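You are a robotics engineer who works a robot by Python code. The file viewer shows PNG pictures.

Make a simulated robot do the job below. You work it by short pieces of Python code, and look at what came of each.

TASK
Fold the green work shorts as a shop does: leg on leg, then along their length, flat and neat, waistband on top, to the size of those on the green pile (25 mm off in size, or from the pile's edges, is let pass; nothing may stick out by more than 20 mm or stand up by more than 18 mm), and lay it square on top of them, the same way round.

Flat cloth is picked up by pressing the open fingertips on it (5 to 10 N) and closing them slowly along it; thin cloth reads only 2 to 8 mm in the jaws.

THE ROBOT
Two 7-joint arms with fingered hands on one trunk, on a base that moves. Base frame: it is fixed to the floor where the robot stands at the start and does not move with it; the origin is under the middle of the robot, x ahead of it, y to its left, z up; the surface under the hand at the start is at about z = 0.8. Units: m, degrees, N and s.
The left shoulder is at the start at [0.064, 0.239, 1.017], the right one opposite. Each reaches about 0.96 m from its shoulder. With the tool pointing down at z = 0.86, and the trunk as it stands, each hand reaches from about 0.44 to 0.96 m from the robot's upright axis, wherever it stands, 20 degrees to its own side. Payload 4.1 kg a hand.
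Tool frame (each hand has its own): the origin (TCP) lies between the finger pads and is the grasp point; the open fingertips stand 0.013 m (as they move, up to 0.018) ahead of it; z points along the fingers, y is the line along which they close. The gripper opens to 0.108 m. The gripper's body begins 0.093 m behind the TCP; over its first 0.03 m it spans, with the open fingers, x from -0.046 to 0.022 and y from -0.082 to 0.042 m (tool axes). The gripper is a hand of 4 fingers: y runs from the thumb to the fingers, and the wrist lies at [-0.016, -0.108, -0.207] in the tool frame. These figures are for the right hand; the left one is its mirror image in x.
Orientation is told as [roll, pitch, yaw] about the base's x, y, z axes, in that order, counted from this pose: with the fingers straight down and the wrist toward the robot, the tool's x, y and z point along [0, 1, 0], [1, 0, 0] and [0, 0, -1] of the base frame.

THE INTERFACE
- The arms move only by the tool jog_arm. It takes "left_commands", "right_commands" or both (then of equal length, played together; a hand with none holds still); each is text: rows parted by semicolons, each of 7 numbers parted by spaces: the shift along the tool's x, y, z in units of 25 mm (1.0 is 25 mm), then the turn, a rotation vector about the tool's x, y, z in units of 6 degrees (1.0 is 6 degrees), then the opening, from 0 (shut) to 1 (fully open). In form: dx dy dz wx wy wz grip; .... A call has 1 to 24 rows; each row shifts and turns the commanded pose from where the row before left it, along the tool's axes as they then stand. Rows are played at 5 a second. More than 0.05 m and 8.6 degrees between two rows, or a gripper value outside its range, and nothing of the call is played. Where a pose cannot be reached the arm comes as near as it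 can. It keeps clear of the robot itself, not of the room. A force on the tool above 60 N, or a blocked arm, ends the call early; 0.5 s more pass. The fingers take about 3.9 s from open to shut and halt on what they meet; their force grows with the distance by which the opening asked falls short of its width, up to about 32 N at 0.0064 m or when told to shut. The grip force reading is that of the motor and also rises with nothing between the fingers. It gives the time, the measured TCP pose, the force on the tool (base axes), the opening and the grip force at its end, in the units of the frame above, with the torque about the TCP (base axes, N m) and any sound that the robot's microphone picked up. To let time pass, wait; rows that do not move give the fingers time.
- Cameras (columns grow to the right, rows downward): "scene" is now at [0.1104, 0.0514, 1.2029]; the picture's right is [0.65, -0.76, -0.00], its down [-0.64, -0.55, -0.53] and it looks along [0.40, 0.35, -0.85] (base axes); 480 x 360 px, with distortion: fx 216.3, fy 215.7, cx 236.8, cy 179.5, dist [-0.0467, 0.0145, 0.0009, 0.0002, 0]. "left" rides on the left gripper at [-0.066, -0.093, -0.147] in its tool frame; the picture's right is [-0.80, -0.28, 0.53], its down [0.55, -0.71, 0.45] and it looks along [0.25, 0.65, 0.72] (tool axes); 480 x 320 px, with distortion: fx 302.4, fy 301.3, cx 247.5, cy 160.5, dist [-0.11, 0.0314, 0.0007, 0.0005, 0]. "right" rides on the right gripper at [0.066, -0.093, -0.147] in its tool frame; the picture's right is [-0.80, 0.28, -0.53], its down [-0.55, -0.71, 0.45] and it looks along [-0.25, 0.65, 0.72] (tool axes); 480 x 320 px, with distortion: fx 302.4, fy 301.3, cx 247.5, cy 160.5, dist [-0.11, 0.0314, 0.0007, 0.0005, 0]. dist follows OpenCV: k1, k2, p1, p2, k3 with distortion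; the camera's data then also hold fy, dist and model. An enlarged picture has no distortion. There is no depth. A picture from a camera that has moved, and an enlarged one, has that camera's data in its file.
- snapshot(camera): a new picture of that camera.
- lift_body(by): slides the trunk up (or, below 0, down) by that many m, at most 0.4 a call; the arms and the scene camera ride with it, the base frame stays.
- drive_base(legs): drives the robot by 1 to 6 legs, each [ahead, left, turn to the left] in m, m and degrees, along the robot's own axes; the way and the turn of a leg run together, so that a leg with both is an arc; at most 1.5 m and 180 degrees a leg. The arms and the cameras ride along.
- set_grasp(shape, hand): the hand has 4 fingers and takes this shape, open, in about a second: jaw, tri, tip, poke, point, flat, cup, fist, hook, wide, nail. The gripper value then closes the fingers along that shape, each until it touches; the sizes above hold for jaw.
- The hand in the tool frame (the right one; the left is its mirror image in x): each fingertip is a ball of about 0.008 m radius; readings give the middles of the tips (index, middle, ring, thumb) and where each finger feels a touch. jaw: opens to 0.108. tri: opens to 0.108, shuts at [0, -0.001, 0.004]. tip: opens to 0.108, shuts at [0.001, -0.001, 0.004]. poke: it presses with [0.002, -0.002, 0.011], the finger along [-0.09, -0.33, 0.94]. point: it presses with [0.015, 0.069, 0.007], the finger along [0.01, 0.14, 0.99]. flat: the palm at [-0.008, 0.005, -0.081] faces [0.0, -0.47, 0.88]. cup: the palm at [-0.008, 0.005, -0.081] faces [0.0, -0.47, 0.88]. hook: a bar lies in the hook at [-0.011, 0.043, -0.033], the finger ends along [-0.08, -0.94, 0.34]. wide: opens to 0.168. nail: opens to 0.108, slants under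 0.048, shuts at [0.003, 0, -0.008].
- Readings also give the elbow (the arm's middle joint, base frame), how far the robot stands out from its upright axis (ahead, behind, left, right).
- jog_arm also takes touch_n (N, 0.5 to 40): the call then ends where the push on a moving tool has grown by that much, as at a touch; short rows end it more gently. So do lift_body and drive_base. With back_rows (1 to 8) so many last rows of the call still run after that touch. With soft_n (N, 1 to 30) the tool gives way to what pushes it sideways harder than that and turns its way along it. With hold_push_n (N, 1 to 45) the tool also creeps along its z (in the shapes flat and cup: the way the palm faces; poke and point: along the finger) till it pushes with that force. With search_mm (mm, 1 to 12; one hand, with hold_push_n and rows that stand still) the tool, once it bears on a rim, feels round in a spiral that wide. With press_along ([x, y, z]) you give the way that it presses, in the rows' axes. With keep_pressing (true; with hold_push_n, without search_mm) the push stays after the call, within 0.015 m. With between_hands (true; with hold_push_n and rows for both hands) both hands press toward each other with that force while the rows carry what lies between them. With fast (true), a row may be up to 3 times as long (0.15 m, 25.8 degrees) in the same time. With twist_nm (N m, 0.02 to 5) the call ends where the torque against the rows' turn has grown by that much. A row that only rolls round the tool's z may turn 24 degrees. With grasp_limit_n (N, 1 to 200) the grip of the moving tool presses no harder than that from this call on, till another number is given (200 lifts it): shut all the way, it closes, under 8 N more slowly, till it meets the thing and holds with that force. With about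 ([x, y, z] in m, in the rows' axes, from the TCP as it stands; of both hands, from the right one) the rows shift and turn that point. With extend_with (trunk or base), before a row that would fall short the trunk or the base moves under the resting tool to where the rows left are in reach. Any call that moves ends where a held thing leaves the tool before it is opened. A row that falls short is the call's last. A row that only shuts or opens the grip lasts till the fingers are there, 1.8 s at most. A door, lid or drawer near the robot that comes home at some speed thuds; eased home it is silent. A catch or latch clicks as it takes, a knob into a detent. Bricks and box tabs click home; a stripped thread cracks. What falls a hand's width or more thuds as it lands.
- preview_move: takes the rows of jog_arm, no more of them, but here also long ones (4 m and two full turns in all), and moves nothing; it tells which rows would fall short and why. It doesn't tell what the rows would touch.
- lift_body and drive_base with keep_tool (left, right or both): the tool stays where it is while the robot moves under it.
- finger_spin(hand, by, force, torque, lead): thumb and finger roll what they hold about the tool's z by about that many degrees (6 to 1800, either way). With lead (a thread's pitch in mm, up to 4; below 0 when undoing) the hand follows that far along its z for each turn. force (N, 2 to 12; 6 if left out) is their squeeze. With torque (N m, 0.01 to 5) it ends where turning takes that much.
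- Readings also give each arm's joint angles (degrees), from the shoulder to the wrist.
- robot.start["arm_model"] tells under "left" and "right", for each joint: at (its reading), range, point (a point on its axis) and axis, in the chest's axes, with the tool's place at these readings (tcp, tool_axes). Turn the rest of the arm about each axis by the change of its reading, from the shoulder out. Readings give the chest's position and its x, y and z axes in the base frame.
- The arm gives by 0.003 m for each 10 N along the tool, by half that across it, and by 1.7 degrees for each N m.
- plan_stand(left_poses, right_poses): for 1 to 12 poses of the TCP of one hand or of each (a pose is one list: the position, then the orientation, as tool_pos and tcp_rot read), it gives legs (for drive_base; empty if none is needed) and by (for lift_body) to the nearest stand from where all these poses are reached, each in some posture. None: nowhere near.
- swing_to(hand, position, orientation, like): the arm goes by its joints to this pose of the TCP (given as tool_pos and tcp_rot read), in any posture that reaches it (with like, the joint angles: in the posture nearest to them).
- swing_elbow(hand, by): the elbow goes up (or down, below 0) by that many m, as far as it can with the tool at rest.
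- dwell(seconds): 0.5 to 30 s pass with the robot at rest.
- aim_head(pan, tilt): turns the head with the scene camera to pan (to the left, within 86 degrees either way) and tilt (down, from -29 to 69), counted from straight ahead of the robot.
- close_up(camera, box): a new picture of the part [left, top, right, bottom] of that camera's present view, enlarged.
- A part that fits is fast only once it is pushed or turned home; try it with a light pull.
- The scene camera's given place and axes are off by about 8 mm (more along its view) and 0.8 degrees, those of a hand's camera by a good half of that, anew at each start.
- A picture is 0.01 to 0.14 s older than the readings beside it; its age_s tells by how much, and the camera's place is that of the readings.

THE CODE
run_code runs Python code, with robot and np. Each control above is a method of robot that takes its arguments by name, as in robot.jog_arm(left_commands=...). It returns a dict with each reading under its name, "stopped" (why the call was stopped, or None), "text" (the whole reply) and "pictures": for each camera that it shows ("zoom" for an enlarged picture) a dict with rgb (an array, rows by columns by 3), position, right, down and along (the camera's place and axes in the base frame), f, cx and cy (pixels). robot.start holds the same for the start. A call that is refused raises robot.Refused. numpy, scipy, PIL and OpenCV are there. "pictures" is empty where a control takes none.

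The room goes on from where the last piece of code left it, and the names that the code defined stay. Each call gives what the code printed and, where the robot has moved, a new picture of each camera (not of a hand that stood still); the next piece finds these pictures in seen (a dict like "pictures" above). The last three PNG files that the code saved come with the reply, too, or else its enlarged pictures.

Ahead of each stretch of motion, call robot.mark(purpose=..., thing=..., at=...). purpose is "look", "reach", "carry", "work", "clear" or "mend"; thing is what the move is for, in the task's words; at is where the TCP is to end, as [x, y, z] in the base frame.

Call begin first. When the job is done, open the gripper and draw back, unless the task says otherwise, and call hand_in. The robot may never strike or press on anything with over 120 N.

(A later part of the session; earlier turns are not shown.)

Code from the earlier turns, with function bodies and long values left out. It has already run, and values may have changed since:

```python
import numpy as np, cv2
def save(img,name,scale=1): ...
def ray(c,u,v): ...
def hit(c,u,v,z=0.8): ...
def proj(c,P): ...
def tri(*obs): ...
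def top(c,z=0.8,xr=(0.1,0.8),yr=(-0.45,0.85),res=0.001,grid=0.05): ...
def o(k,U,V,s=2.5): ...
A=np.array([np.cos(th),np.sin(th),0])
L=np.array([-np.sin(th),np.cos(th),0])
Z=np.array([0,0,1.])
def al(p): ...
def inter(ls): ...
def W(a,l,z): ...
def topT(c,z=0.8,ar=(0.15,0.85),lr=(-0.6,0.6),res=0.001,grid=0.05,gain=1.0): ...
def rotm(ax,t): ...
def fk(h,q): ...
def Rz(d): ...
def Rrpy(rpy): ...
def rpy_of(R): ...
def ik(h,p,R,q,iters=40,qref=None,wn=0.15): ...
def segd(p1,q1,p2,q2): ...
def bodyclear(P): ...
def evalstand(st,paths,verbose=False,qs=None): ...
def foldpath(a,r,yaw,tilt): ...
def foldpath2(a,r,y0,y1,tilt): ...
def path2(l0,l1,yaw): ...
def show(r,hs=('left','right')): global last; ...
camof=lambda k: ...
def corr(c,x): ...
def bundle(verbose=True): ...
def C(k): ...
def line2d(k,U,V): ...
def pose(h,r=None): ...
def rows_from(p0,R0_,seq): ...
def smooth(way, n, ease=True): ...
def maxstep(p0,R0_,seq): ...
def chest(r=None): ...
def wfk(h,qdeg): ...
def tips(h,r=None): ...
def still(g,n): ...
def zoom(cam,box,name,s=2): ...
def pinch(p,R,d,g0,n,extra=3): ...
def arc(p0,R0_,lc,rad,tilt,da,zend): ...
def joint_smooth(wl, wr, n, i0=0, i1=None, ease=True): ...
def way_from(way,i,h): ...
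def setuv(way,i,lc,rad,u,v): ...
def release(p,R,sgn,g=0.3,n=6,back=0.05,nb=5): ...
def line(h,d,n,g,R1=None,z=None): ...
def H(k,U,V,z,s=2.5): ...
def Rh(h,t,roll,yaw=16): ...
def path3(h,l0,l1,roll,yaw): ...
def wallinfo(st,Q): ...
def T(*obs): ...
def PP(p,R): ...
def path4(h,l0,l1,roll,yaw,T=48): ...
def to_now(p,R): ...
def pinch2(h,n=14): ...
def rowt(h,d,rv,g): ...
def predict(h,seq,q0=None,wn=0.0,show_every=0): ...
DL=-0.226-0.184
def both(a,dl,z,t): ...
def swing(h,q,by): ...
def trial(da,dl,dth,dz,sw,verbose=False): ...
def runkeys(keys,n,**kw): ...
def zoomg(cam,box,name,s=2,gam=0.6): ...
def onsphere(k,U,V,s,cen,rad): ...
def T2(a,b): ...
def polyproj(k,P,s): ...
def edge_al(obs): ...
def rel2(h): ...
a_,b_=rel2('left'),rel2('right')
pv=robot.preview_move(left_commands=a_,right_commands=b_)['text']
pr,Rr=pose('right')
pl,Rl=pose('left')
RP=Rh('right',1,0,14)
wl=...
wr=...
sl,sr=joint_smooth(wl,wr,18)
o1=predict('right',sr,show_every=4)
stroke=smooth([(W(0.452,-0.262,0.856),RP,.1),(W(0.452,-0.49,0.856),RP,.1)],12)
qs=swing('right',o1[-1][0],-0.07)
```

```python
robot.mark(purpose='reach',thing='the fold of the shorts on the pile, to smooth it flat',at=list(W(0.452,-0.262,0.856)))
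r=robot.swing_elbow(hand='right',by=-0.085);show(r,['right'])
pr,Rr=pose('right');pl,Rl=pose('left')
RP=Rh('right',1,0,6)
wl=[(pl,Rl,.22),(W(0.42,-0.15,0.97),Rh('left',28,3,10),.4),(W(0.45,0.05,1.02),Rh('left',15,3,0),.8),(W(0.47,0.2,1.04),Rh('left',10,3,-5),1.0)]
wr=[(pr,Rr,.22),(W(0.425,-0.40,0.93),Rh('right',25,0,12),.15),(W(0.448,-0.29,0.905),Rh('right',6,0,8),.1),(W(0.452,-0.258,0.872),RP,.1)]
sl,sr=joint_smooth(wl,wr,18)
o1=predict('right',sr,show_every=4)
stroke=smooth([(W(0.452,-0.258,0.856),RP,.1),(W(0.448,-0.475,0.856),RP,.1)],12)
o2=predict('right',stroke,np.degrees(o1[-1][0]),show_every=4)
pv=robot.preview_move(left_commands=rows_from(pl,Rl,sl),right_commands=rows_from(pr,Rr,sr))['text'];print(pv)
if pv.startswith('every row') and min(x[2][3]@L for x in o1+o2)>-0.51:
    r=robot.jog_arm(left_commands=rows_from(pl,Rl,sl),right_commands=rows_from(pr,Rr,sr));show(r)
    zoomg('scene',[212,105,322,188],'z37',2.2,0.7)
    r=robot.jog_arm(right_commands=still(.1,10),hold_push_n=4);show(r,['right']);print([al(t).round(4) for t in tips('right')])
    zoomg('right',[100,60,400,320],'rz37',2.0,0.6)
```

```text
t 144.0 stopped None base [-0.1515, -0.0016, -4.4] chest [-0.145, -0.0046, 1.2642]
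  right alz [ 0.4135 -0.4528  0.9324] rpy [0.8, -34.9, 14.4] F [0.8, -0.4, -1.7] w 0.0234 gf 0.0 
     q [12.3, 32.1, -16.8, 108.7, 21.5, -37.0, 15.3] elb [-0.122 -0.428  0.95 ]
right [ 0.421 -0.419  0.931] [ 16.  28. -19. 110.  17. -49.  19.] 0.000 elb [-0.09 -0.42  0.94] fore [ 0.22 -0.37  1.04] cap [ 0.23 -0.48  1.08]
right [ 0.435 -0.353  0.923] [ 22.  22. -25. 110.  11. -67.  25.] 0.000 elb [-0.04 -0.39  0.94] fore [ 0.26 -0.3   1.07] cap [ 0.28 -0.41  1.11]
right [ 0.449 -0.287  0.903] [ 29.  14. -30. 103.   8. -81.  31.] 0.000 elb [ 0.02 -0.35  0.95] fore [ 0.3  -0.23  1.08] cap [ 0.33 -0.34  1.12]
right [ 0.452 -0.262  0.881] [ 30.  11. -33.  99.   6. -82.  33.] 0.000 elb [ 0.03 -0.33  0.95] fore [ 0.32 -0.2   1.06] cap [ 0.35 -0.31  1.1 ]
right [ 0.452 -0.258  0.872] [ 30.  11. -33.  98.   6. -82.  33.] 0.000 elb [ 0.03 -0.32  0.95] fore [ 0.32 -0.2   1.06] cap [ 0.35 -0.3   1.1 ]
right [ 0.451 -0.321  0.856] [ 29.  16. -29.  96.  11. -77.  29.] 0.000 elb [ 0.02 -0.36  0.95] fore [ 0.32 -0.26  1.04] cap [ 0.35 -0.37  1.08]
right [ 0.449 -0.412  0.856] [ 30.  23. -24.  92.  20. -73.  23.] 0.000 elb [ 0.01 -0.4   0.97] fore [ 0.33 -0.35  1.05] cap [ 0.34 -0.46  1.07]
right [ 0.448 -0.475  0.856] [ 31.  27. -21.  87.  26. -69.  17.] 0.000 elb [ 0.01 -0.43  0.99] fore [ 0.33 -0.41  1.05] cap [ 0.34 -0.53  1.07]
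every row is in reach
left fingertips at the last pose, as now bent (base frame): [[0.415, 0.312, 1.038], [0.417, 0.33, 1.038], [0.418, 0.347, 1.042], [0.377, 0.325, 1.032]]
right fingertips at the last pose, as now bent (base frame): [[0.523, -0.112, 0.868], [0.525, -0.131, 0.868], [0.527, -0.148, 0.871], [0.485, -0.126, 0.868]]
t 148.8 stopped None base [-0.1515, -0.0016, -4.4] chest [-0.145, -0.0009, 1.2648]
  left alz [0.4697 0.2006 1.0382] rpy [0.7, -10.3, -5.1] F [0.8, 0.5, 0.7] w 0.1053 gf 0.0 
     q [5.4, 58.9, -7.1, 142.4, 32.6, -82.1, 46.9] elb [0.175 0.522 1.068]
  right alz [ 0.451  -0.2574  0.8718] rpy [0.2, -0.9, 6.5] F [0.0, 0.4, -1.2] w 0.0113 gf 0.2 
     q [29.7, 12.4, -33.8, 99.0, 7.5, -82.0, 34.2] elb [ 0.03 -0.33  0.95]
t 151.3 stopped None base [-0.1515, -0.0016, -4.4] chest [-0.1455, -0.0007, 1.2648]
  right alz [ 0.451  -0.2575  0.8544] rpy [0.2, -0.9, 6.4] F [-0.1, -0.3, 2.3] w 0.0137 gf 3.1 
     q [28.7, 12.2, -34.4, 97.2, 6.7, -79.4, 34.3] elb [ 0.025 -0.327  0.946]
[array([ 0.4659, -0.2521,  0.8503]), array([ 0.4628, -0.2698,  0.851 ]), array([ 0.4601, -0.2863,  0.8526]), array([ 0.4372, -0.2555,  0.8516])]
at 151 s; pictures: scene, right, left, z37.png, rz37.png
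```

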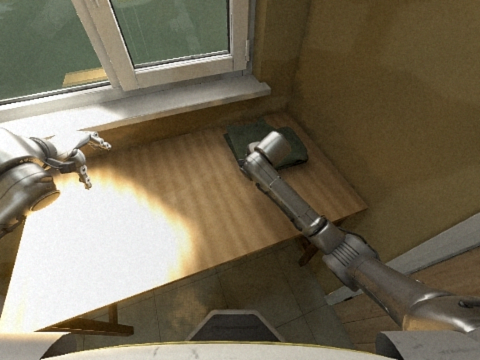

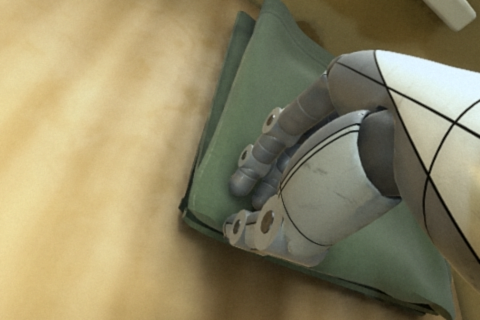

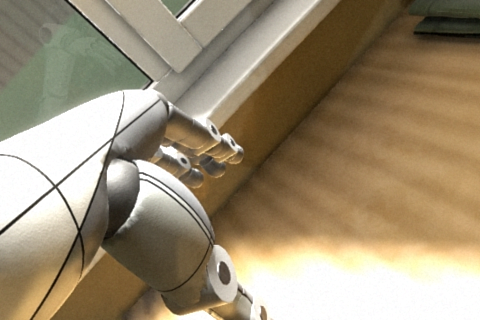

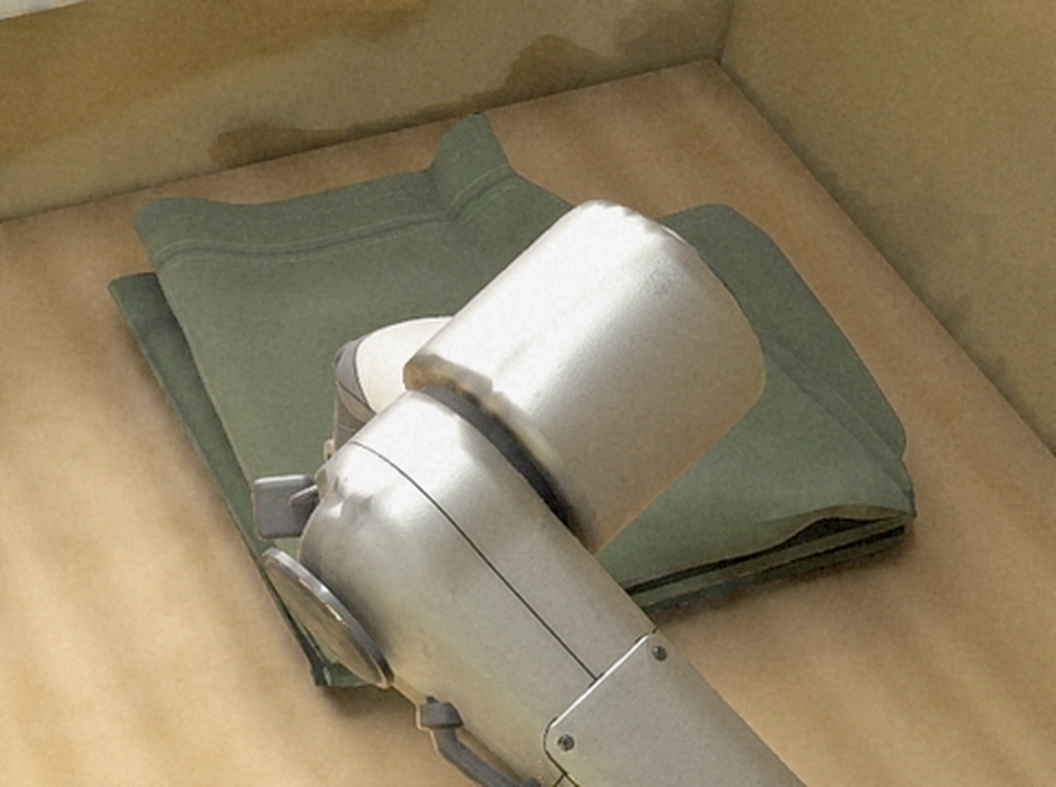

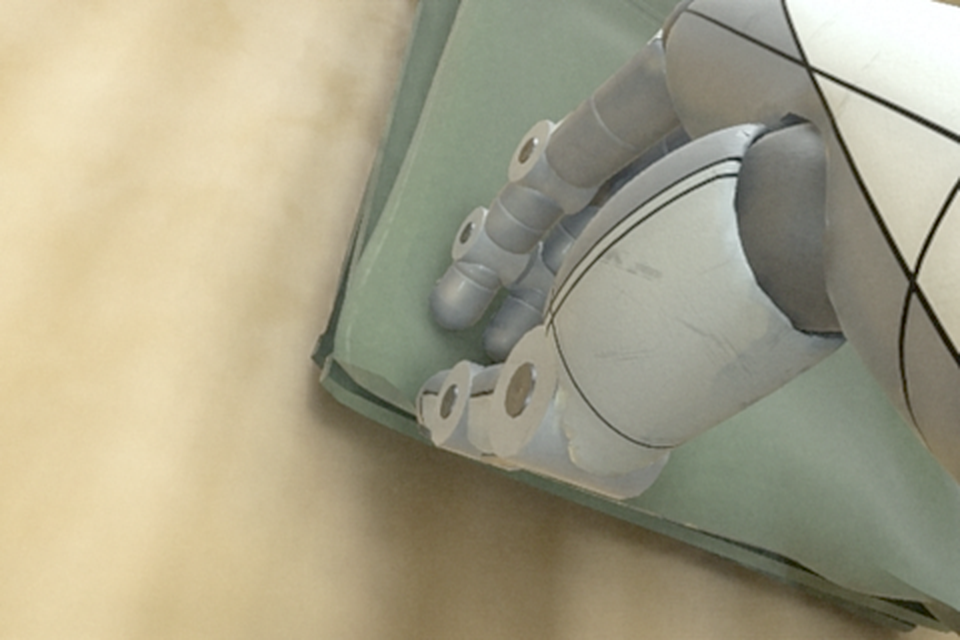

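```python
robot.mark(purpose='work',thing='smooth the fold of the shorts flat',at=list(W(0.45,-0.475,0.8565)))
pr,Rr=pose('right')
seq=smooth([(pr,Rr,.08),(W(0.454,-0.267,0.8568),Rr,.08),(W(0.453,-0.36,0.8568),Rr,.08)],11)
r=robot.jog_arm(right_commands=rows_from(pr,Rr,seq));show(r,['right'])
zoomg('scene',[212,105,322,188],'z38',2.2,0.7);zoomg('right',[0,0,480,320],'rz38',2.2,0.6)
```

```text
t 153.8 stopped None base [-0.1515, -0.0016, -4.4] chest [-0.1452, -0.0011, 1.2648]
  right alz [ 0.4536 -0.3601  0.8556] rpy [0.2, -0.9, 6.5] F [-0.6, 4.2, -0.1] w 0.0023 gf 0.6 
     q [29.4, 20.0, -27.6, 94.4, 16.0, -74.5, 26.9] elb [ 0.013 -0.379  0.963]
at 154 s; pictures: scene, right, z38.png, rz38.png
```

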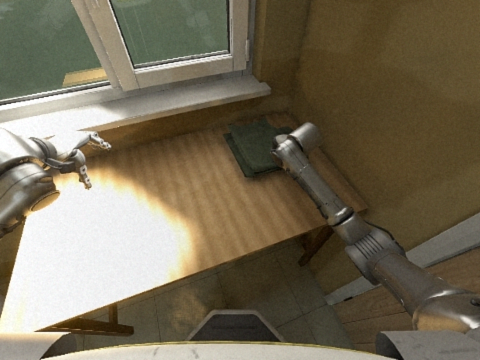

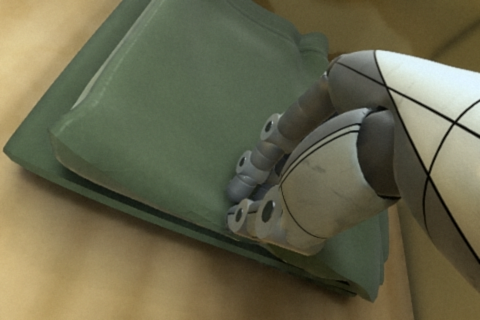

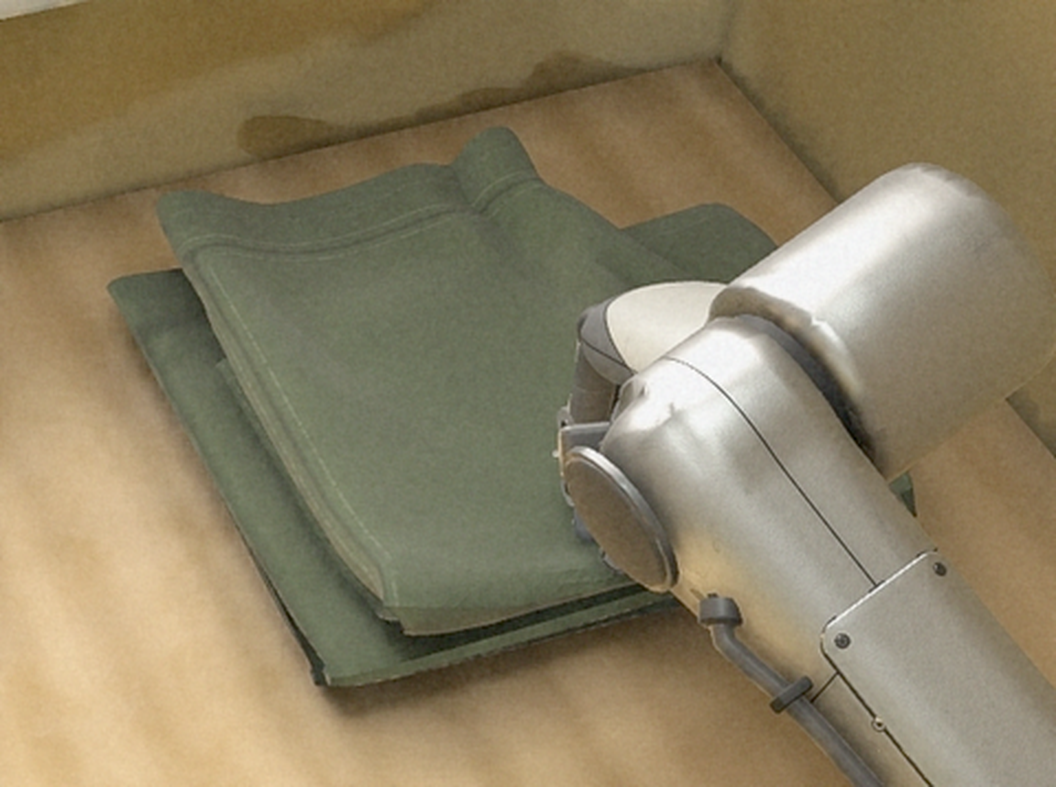

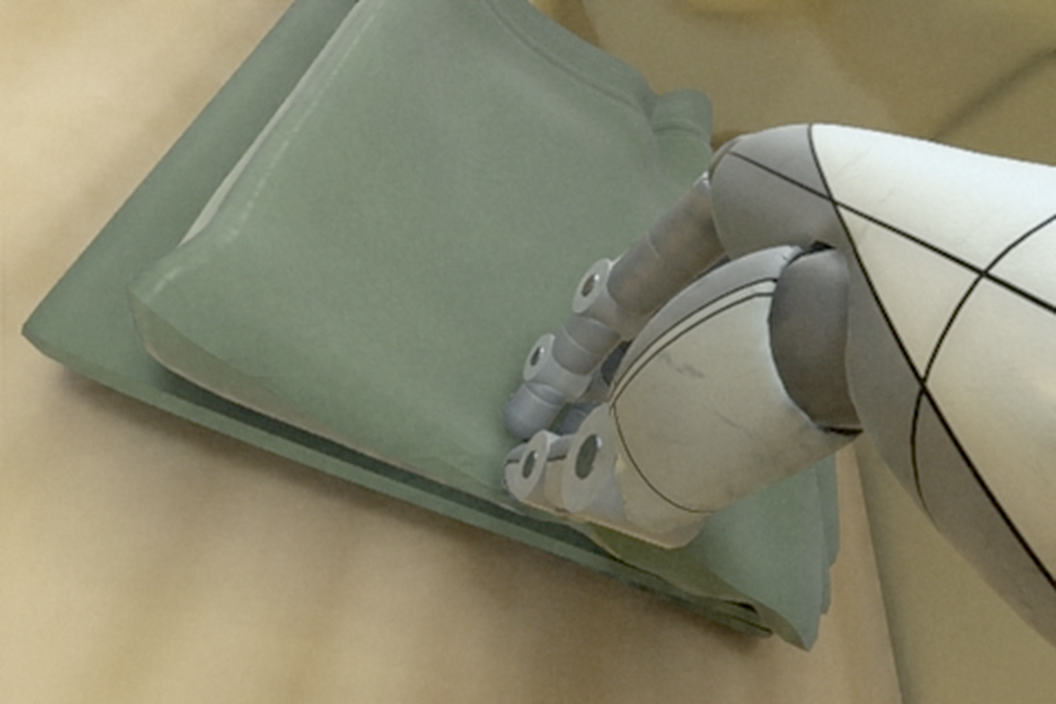

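```python
im=np.hstack([topT(C('z37'),z=0.848,gain=1.2,ar=(0.38,0.78),lr=(-0.58,-0.18),res=0.0006,grid=0.05),topT(C('z38'),z=0.848,gain=1.2,ar=(0.38,0.78),lr=(-0.58,-0.18),res=0.0006,grid=0.05)])
save(im,'t38.png')
zoomg('right',[180,120,440,320],'rz38b',2.2,0.6)
zoomg('scene',[220,125,275,182],'z38b',2.2,0.6)
print(last['right_fingertips'],[al(t).round(4) for t in tips('right')])
```

```text
[[0.0079, 0.0089, 0.0041], [-0.0103, 0.009, 0.004], [-0.027, 0.0034, 0.0011], [0.0008, -0.0087, 0.0033]] [array([ 0.4638, -0.3538,  0.8517]), array([ 0.4609, -0.3717,  0.8517]), array([ 0.4525, -0.3873,  0.8545]), array([ 0.4452, -0.3579,  0.8522])]
at 154 s; pictures: t38.png, rz38b.png, z38b.png
```

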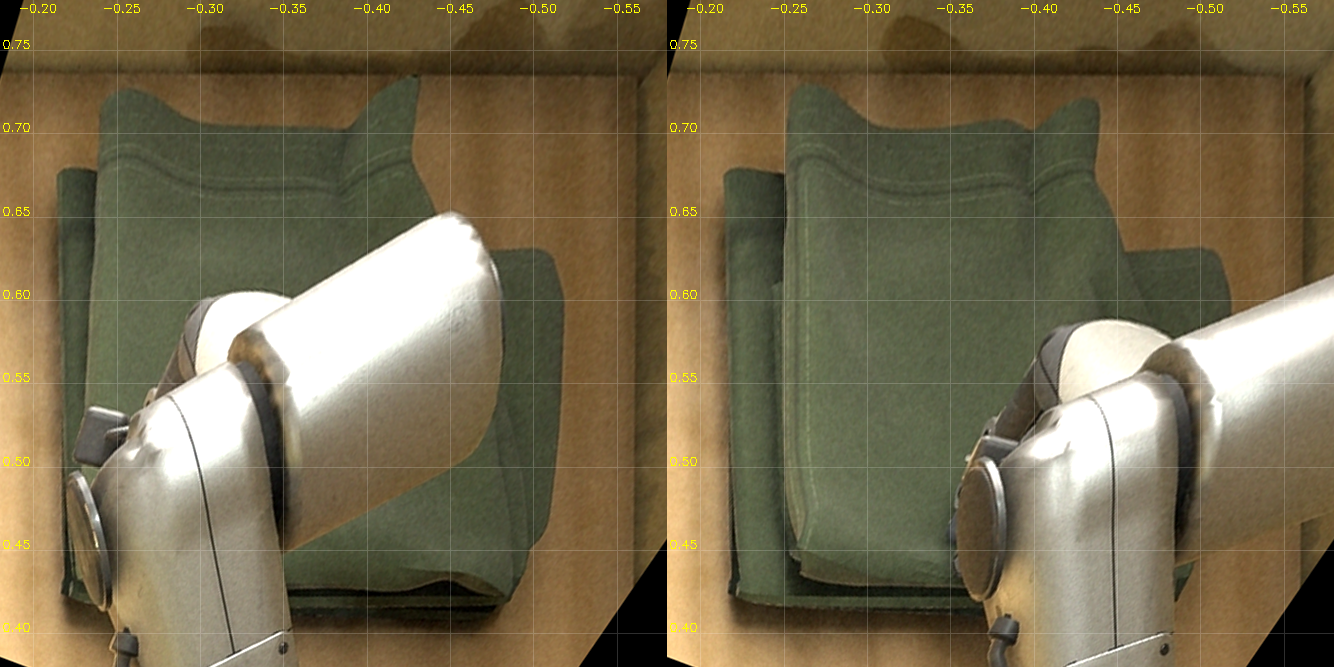

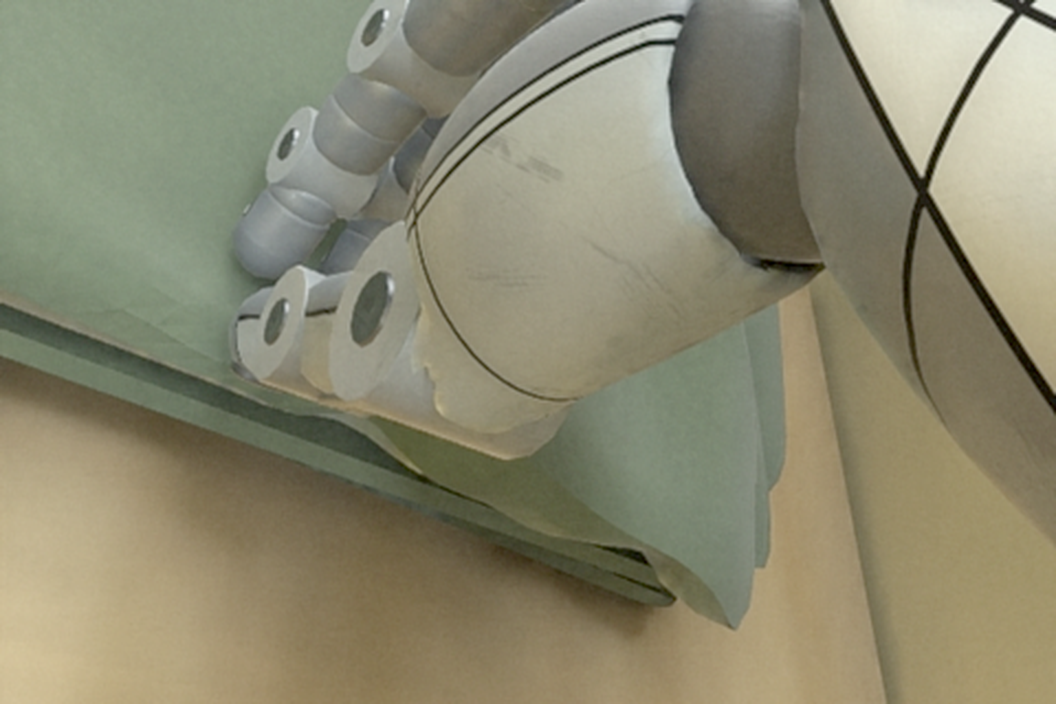

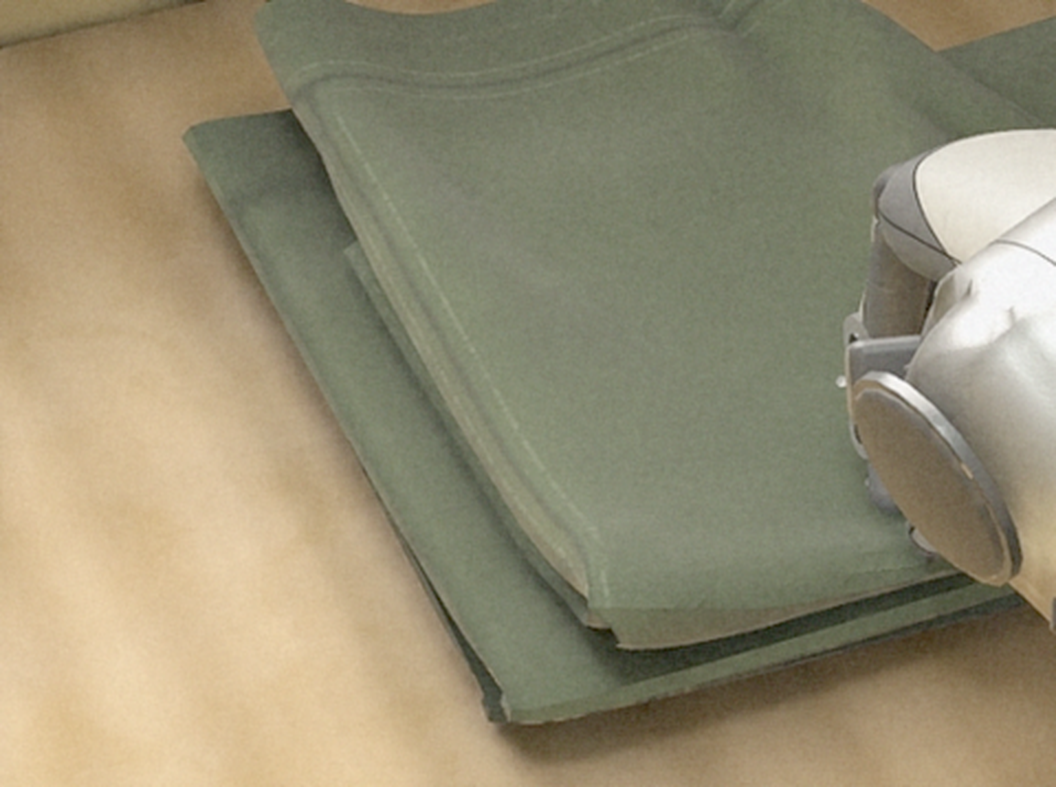

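```python
robot.mark(purpose='mend',thing='the folded shorts, dragged to the right on the pile',at=list(W(0.4536,-0.327,0.855)))
pr,Rr=pose('right')
seq=[(pr-Z*0.0008,Rr,.08)]+smooth([(pr-Z*0.0008,Rr,.08),(pr-Z*0.0008+L*0.025,Rr,.08)],7)
r=robot.jog_arm(right_commands=rows_from(pr,Rr,seq));show(r,['right'])
zoomg('scene',[212,105,322,188],'z39',2.2,0.7);zoomg('right',[0,0,480,320],'rz39',2.2,0.6)
im=np.hstack([topT(C('z37'),z=0.848,gain=1.2,ar=(0.38,0.78),lr=(-0.58,-0.18),res=0.0006,grid=0.05),topT(C('z39'),z=0.848,gain=1.2,ar=(0.38,0.78),lr=(-0.58,-0.18),res=0.0006,grid=0.05)])
save(im,'t39.png')
```

```text
t 156.0 stopped None base [-0.1515, -0.0016, -4.4] chest [-0.1452, -0.0012, 1.2648]
  right alz [ 0.4533 -0.3353  0.8548] rpy [0.2, -0.9, 6.4] F [-0.8, -3.1, -0.2] w 0.0023 gf 0.5 
     q [29.1, 18.0, -29.0, 95.3, 13.6, -75.8, 28.7] elb [ 0.016 -0.366  0.958]
at 156 s; pictures: scene, right, z39.png, rz39.png, t39.png
```

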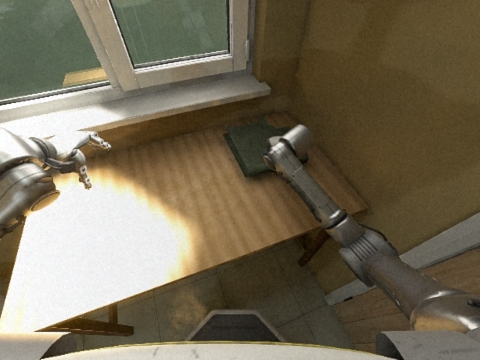

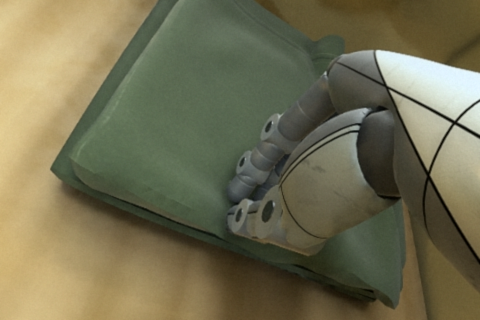

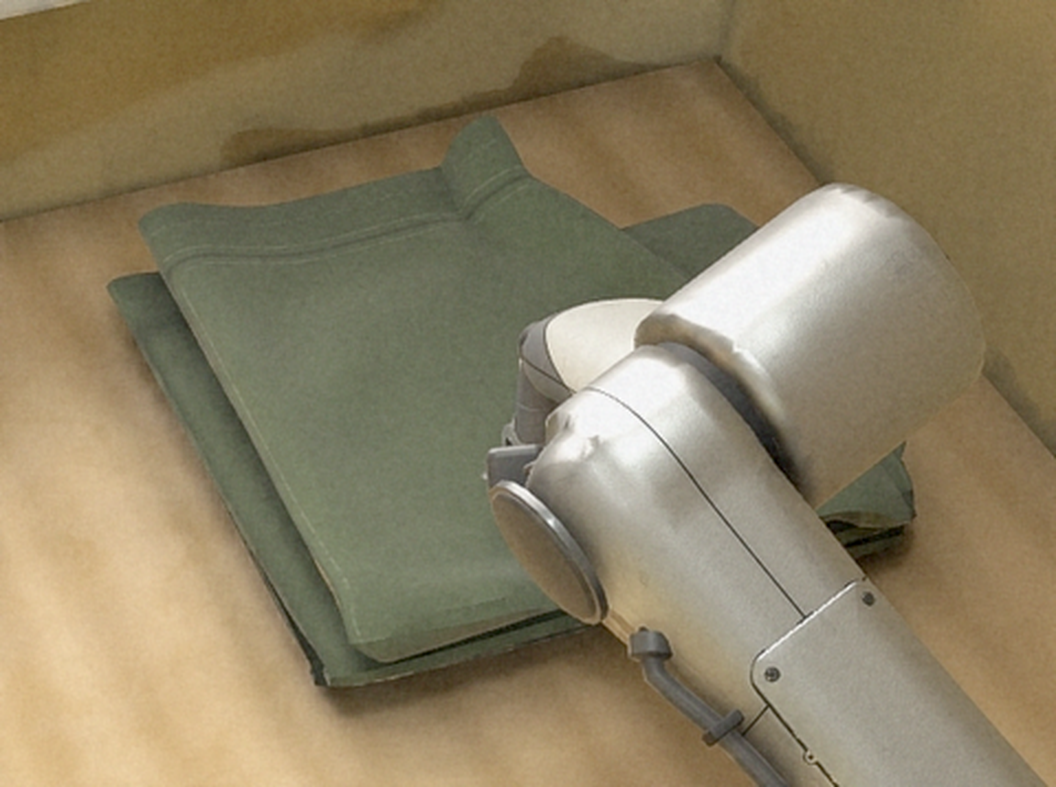

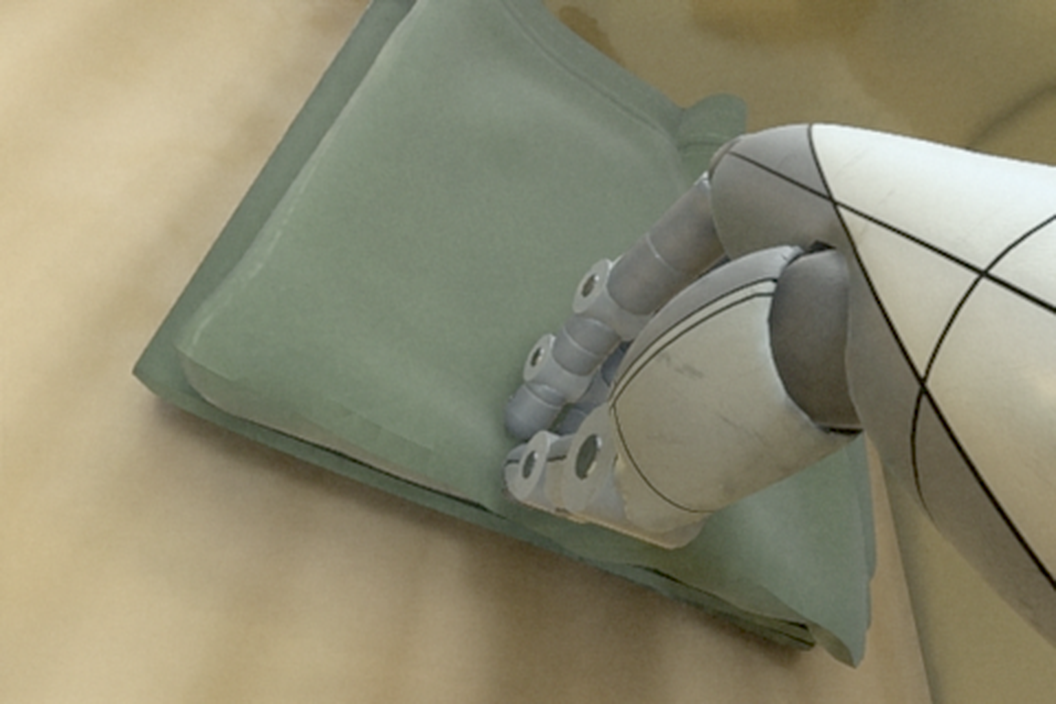

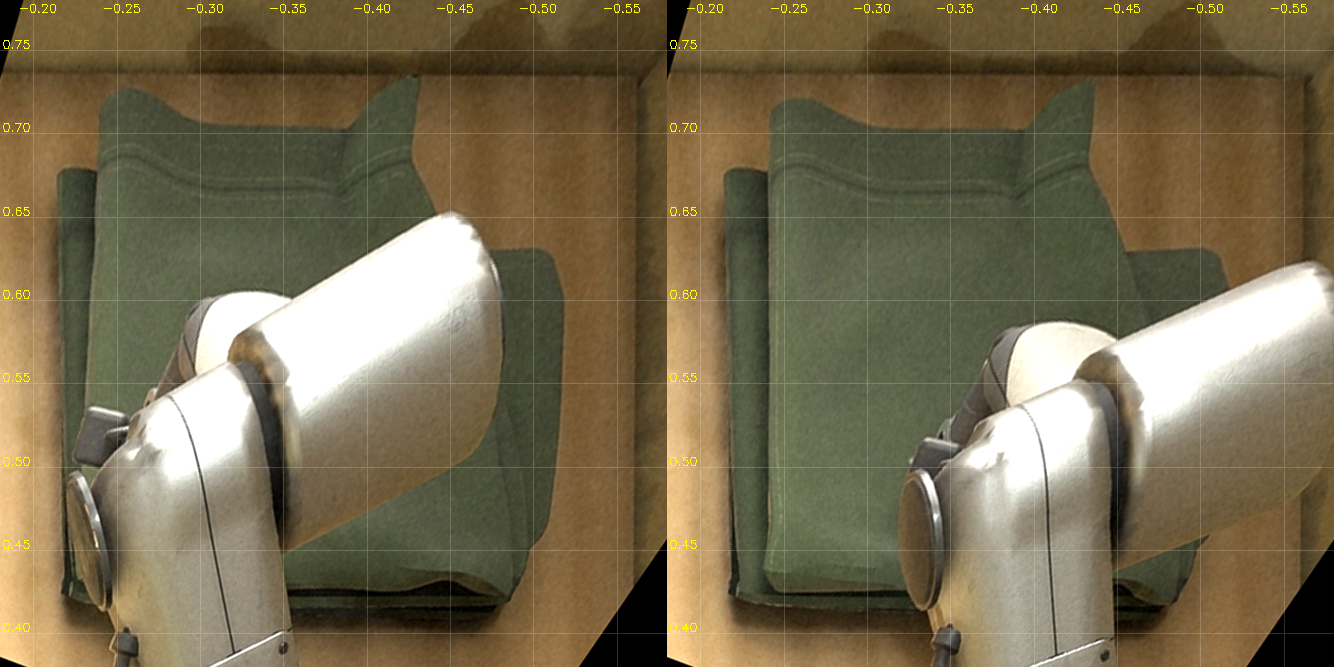

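```python
pr,Rr=pose('right')
seq=smooth([(pr,Rr,.08),(pr+L*0.017,Rr,.08)],6)
r=robot.jog_arm(right_commands=rows_from(pr,Rr,seq));show(r,['right'])
zoomg('scene',[212,105,322,188],'z40',2.2,0.7);zoomg('right',[0,0,480,320],'rz40',2.2,0.6)
im=np.hstack([topT(C('z37'),z=0.848,gain=1.2,ar=(0.38,0.78),lr=(-0.58,-0.18),res=0.0006,grid=0.05),topT(C('z40'),z=0.848,gain=1.2,ar=(0.38,0.78),lr=(-0.58,-0.18),res=0.0006,grid=0.05)])
save(im,'t40.png')
```

```text
t 157.5 stopped None base [-0.1515, -0.0016, -4.4] chest [-0.1453, -0.0011, 1.2648]
  right alz [ 0.4531 -0.3184  0.8549] rpy [0.2, -0.9, 6.5] F [0.5, -2.0, 1.3] w 0.0023 gf 0.7 
     q [29.0, 16.7, -30.0, 95.9, 11.9, -76.7, 29.8] elb [ 0.017 -0.358  0.955]
at 158 s; pictures: scene, right, z40.png, rz40.png, t40.png
```

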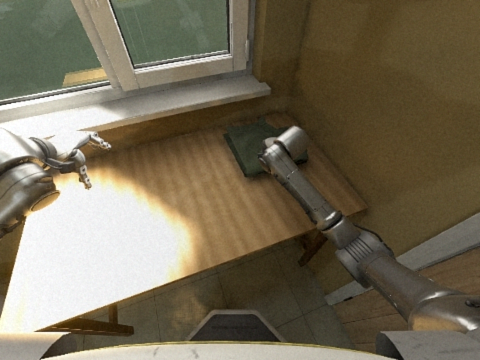

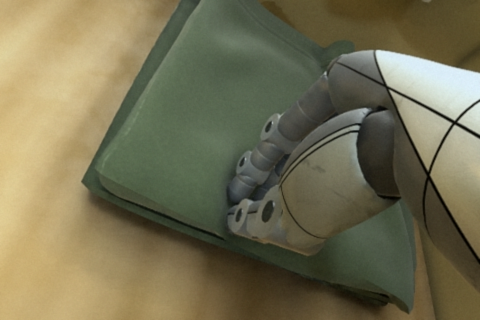

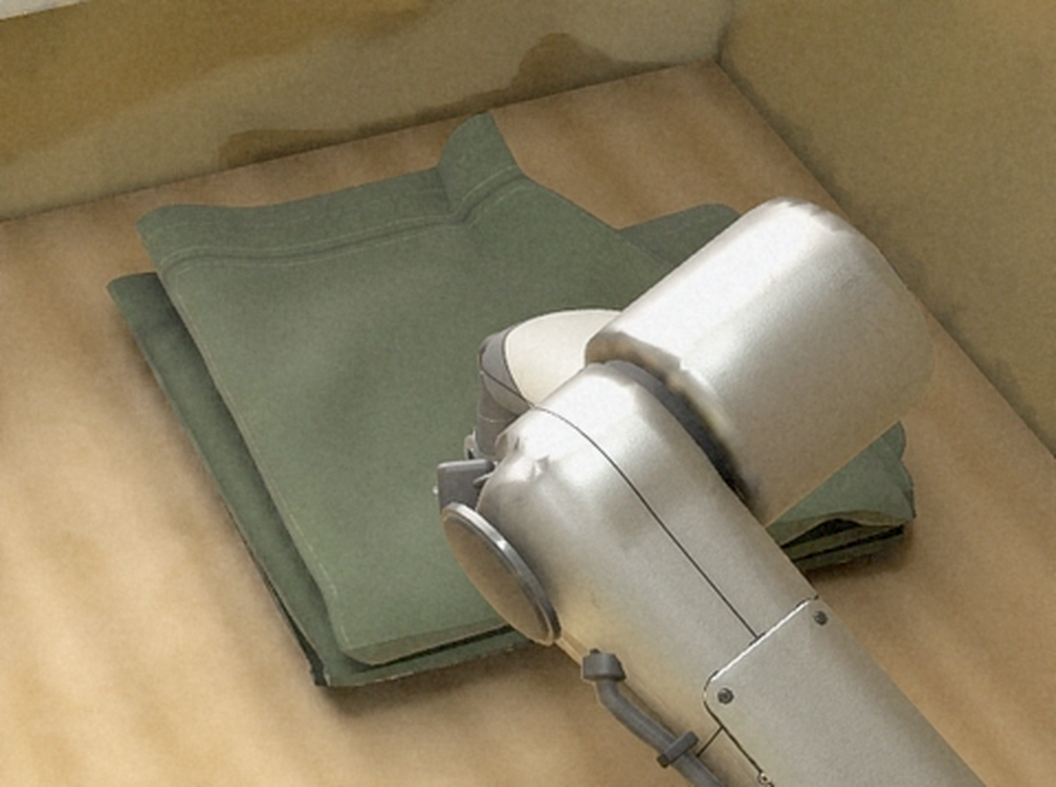

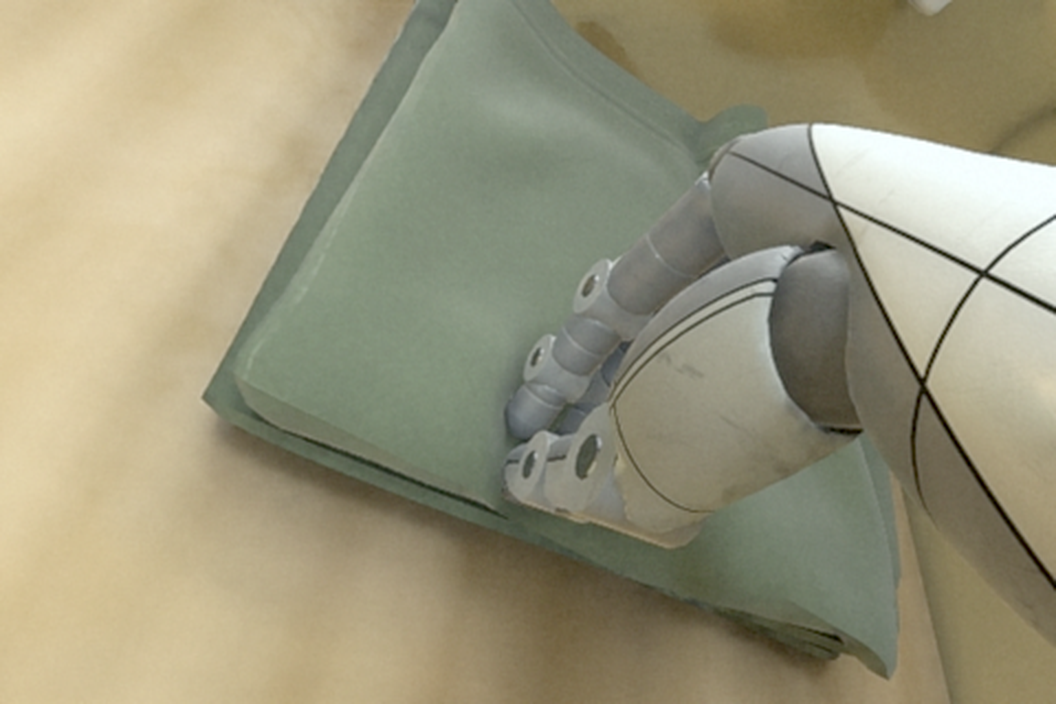

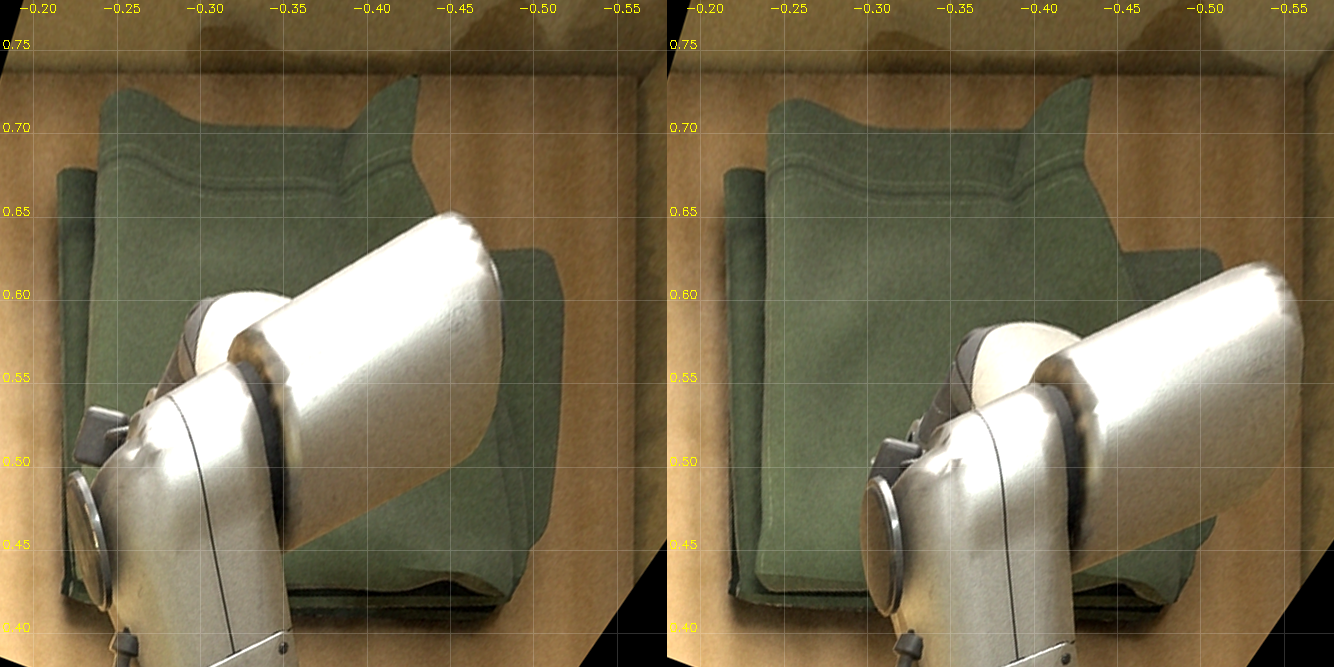

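```python
robot.mark(purpose='work',thing='pat the fold of the shorts flat',at=list(W(0.444,-0.457,0.854)))
def pat(a,l,zc,R=None,up=0.888,g=.08,n=12,f=5,nh=6):
    p,R_=pose('right');R=R_ if R is None else R
    q=W(a,l,zc)
    way=[(p,R_,g),(np.r_[p[:2],max(p[2],up-0.012)+1e-3],R_,g),(np.r_[(p[:2]+q[:2])/2,up],R,g),(np.r_[q[:2],up-0.012],R,g),(q,R,g)]
    r=robot.jog_arm(right_commands=rows_from(p,R_,smooth(way,n)));show(r,['right'])
    if r['stopped'] and 'held thing' not in r['stopped']: return r
    if r['stopped']:
        p,R_=pose('right');r=robot.jog_arm(right_commands=rows_from(p,R_,smooth([(p,R_,g)]+way[2:],n)));show(r,['right'])
    r=robot.jog_arm(right_commands=still(g,nh),hold_push_n=f);show(r,['right']);return r
r=pat(0.449,-0.39,0.858)
zoomg('right',[0,0,480,320],'rz41',2.2,0.6)
r=pat(0.444,-0.457,0.858)
zoomg('scene',[212,105,322,188],'z42',2.2,0.7);zoomg('right',[0,0,480,320],'rz42',2.2,0.6)
```

```text
t 158.7 stopped stopped in row 4 (right hand): the held thing left the tool; the commanded pose is now the measured one base [-0.1515, -0.0016, -4.4] chest [-0.145, -0.0011, 1.2648]
  right alz [ 0.4532 -0.3206  0.8801] rpy [0.3, -0.9, 6.5] F [-0.3, 0.1, -2.7] w 0.0082 gf 0.1 
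     q [30.3, 17.2, -28.9, 98.4, 13.3, -80.2, 29.6] elb [ 0.025 -0.363  0.961]
t 161.5 stopped None base [-0.1515, -0.0016, -4.4] chest [-0.1452, -0.0013, 1.2648]
  right alz [ 0.4491 -0.3904  0.859 ] rpy [0.2, -0.9, 6.4] F [0.5, 0.3, 1.1] w 0.0086 gf 0.1 
     q [29.2, 21.8, -25.0, 94.0, 18.5, -74.0, 24.1] elb [ 0.007 -0.391  0.967]
t 163.0 stopped None base [-0.1515, -0.0016, -4.4] chest [-0.1454, -0.0013, 1.2648]
  right alz [ 0.4493 -0.3908  0.855 ] rpy [0.2, -1.0, 6.4] F [0.8, -0.4, 2.7] w 0.009 gf 0.0 
     q [29.0, 21.7, -25.1, 93.5, 18.3, -73.3, 24.0] elb [ 0.007 -0.39   0.966]
t 165.8 stopped None base [-0.1515, -0.0016, -4.4] chest [-0.1451, -0.0016, 1.2648]
  right alz [ 0.4436 -0.4567  0.8568] rpy [0.2, -0.8, 6.4] F [-0.7, -0.3, 1.6] w 0.0094 gf 0.0 
     q [29.7, 26.3, -21.0, 89.9, 24.8, -70.4, 18.2] elb [-0.001 -0.419  0.981]
t 167.4 stopped None base [-0.1515, -0.0016, -4.4] chest [-0.1455, -0.0015, 1.2648]
  right alz [ 0.4439 -0.4563  0.8537] rpy [0.2, -1.0, 6.4] F [-0.7, -1.2, 3.2] w 0.009 gf 0.2 
     q [29.5, 26.2, -21.1, 89.6, 24.6, -69.8, 18.2] elb [-0.001 -0.418  0.98 ]
at 167 s; pictures: scene, right, rz41.png, z42.png, rz42.png
```

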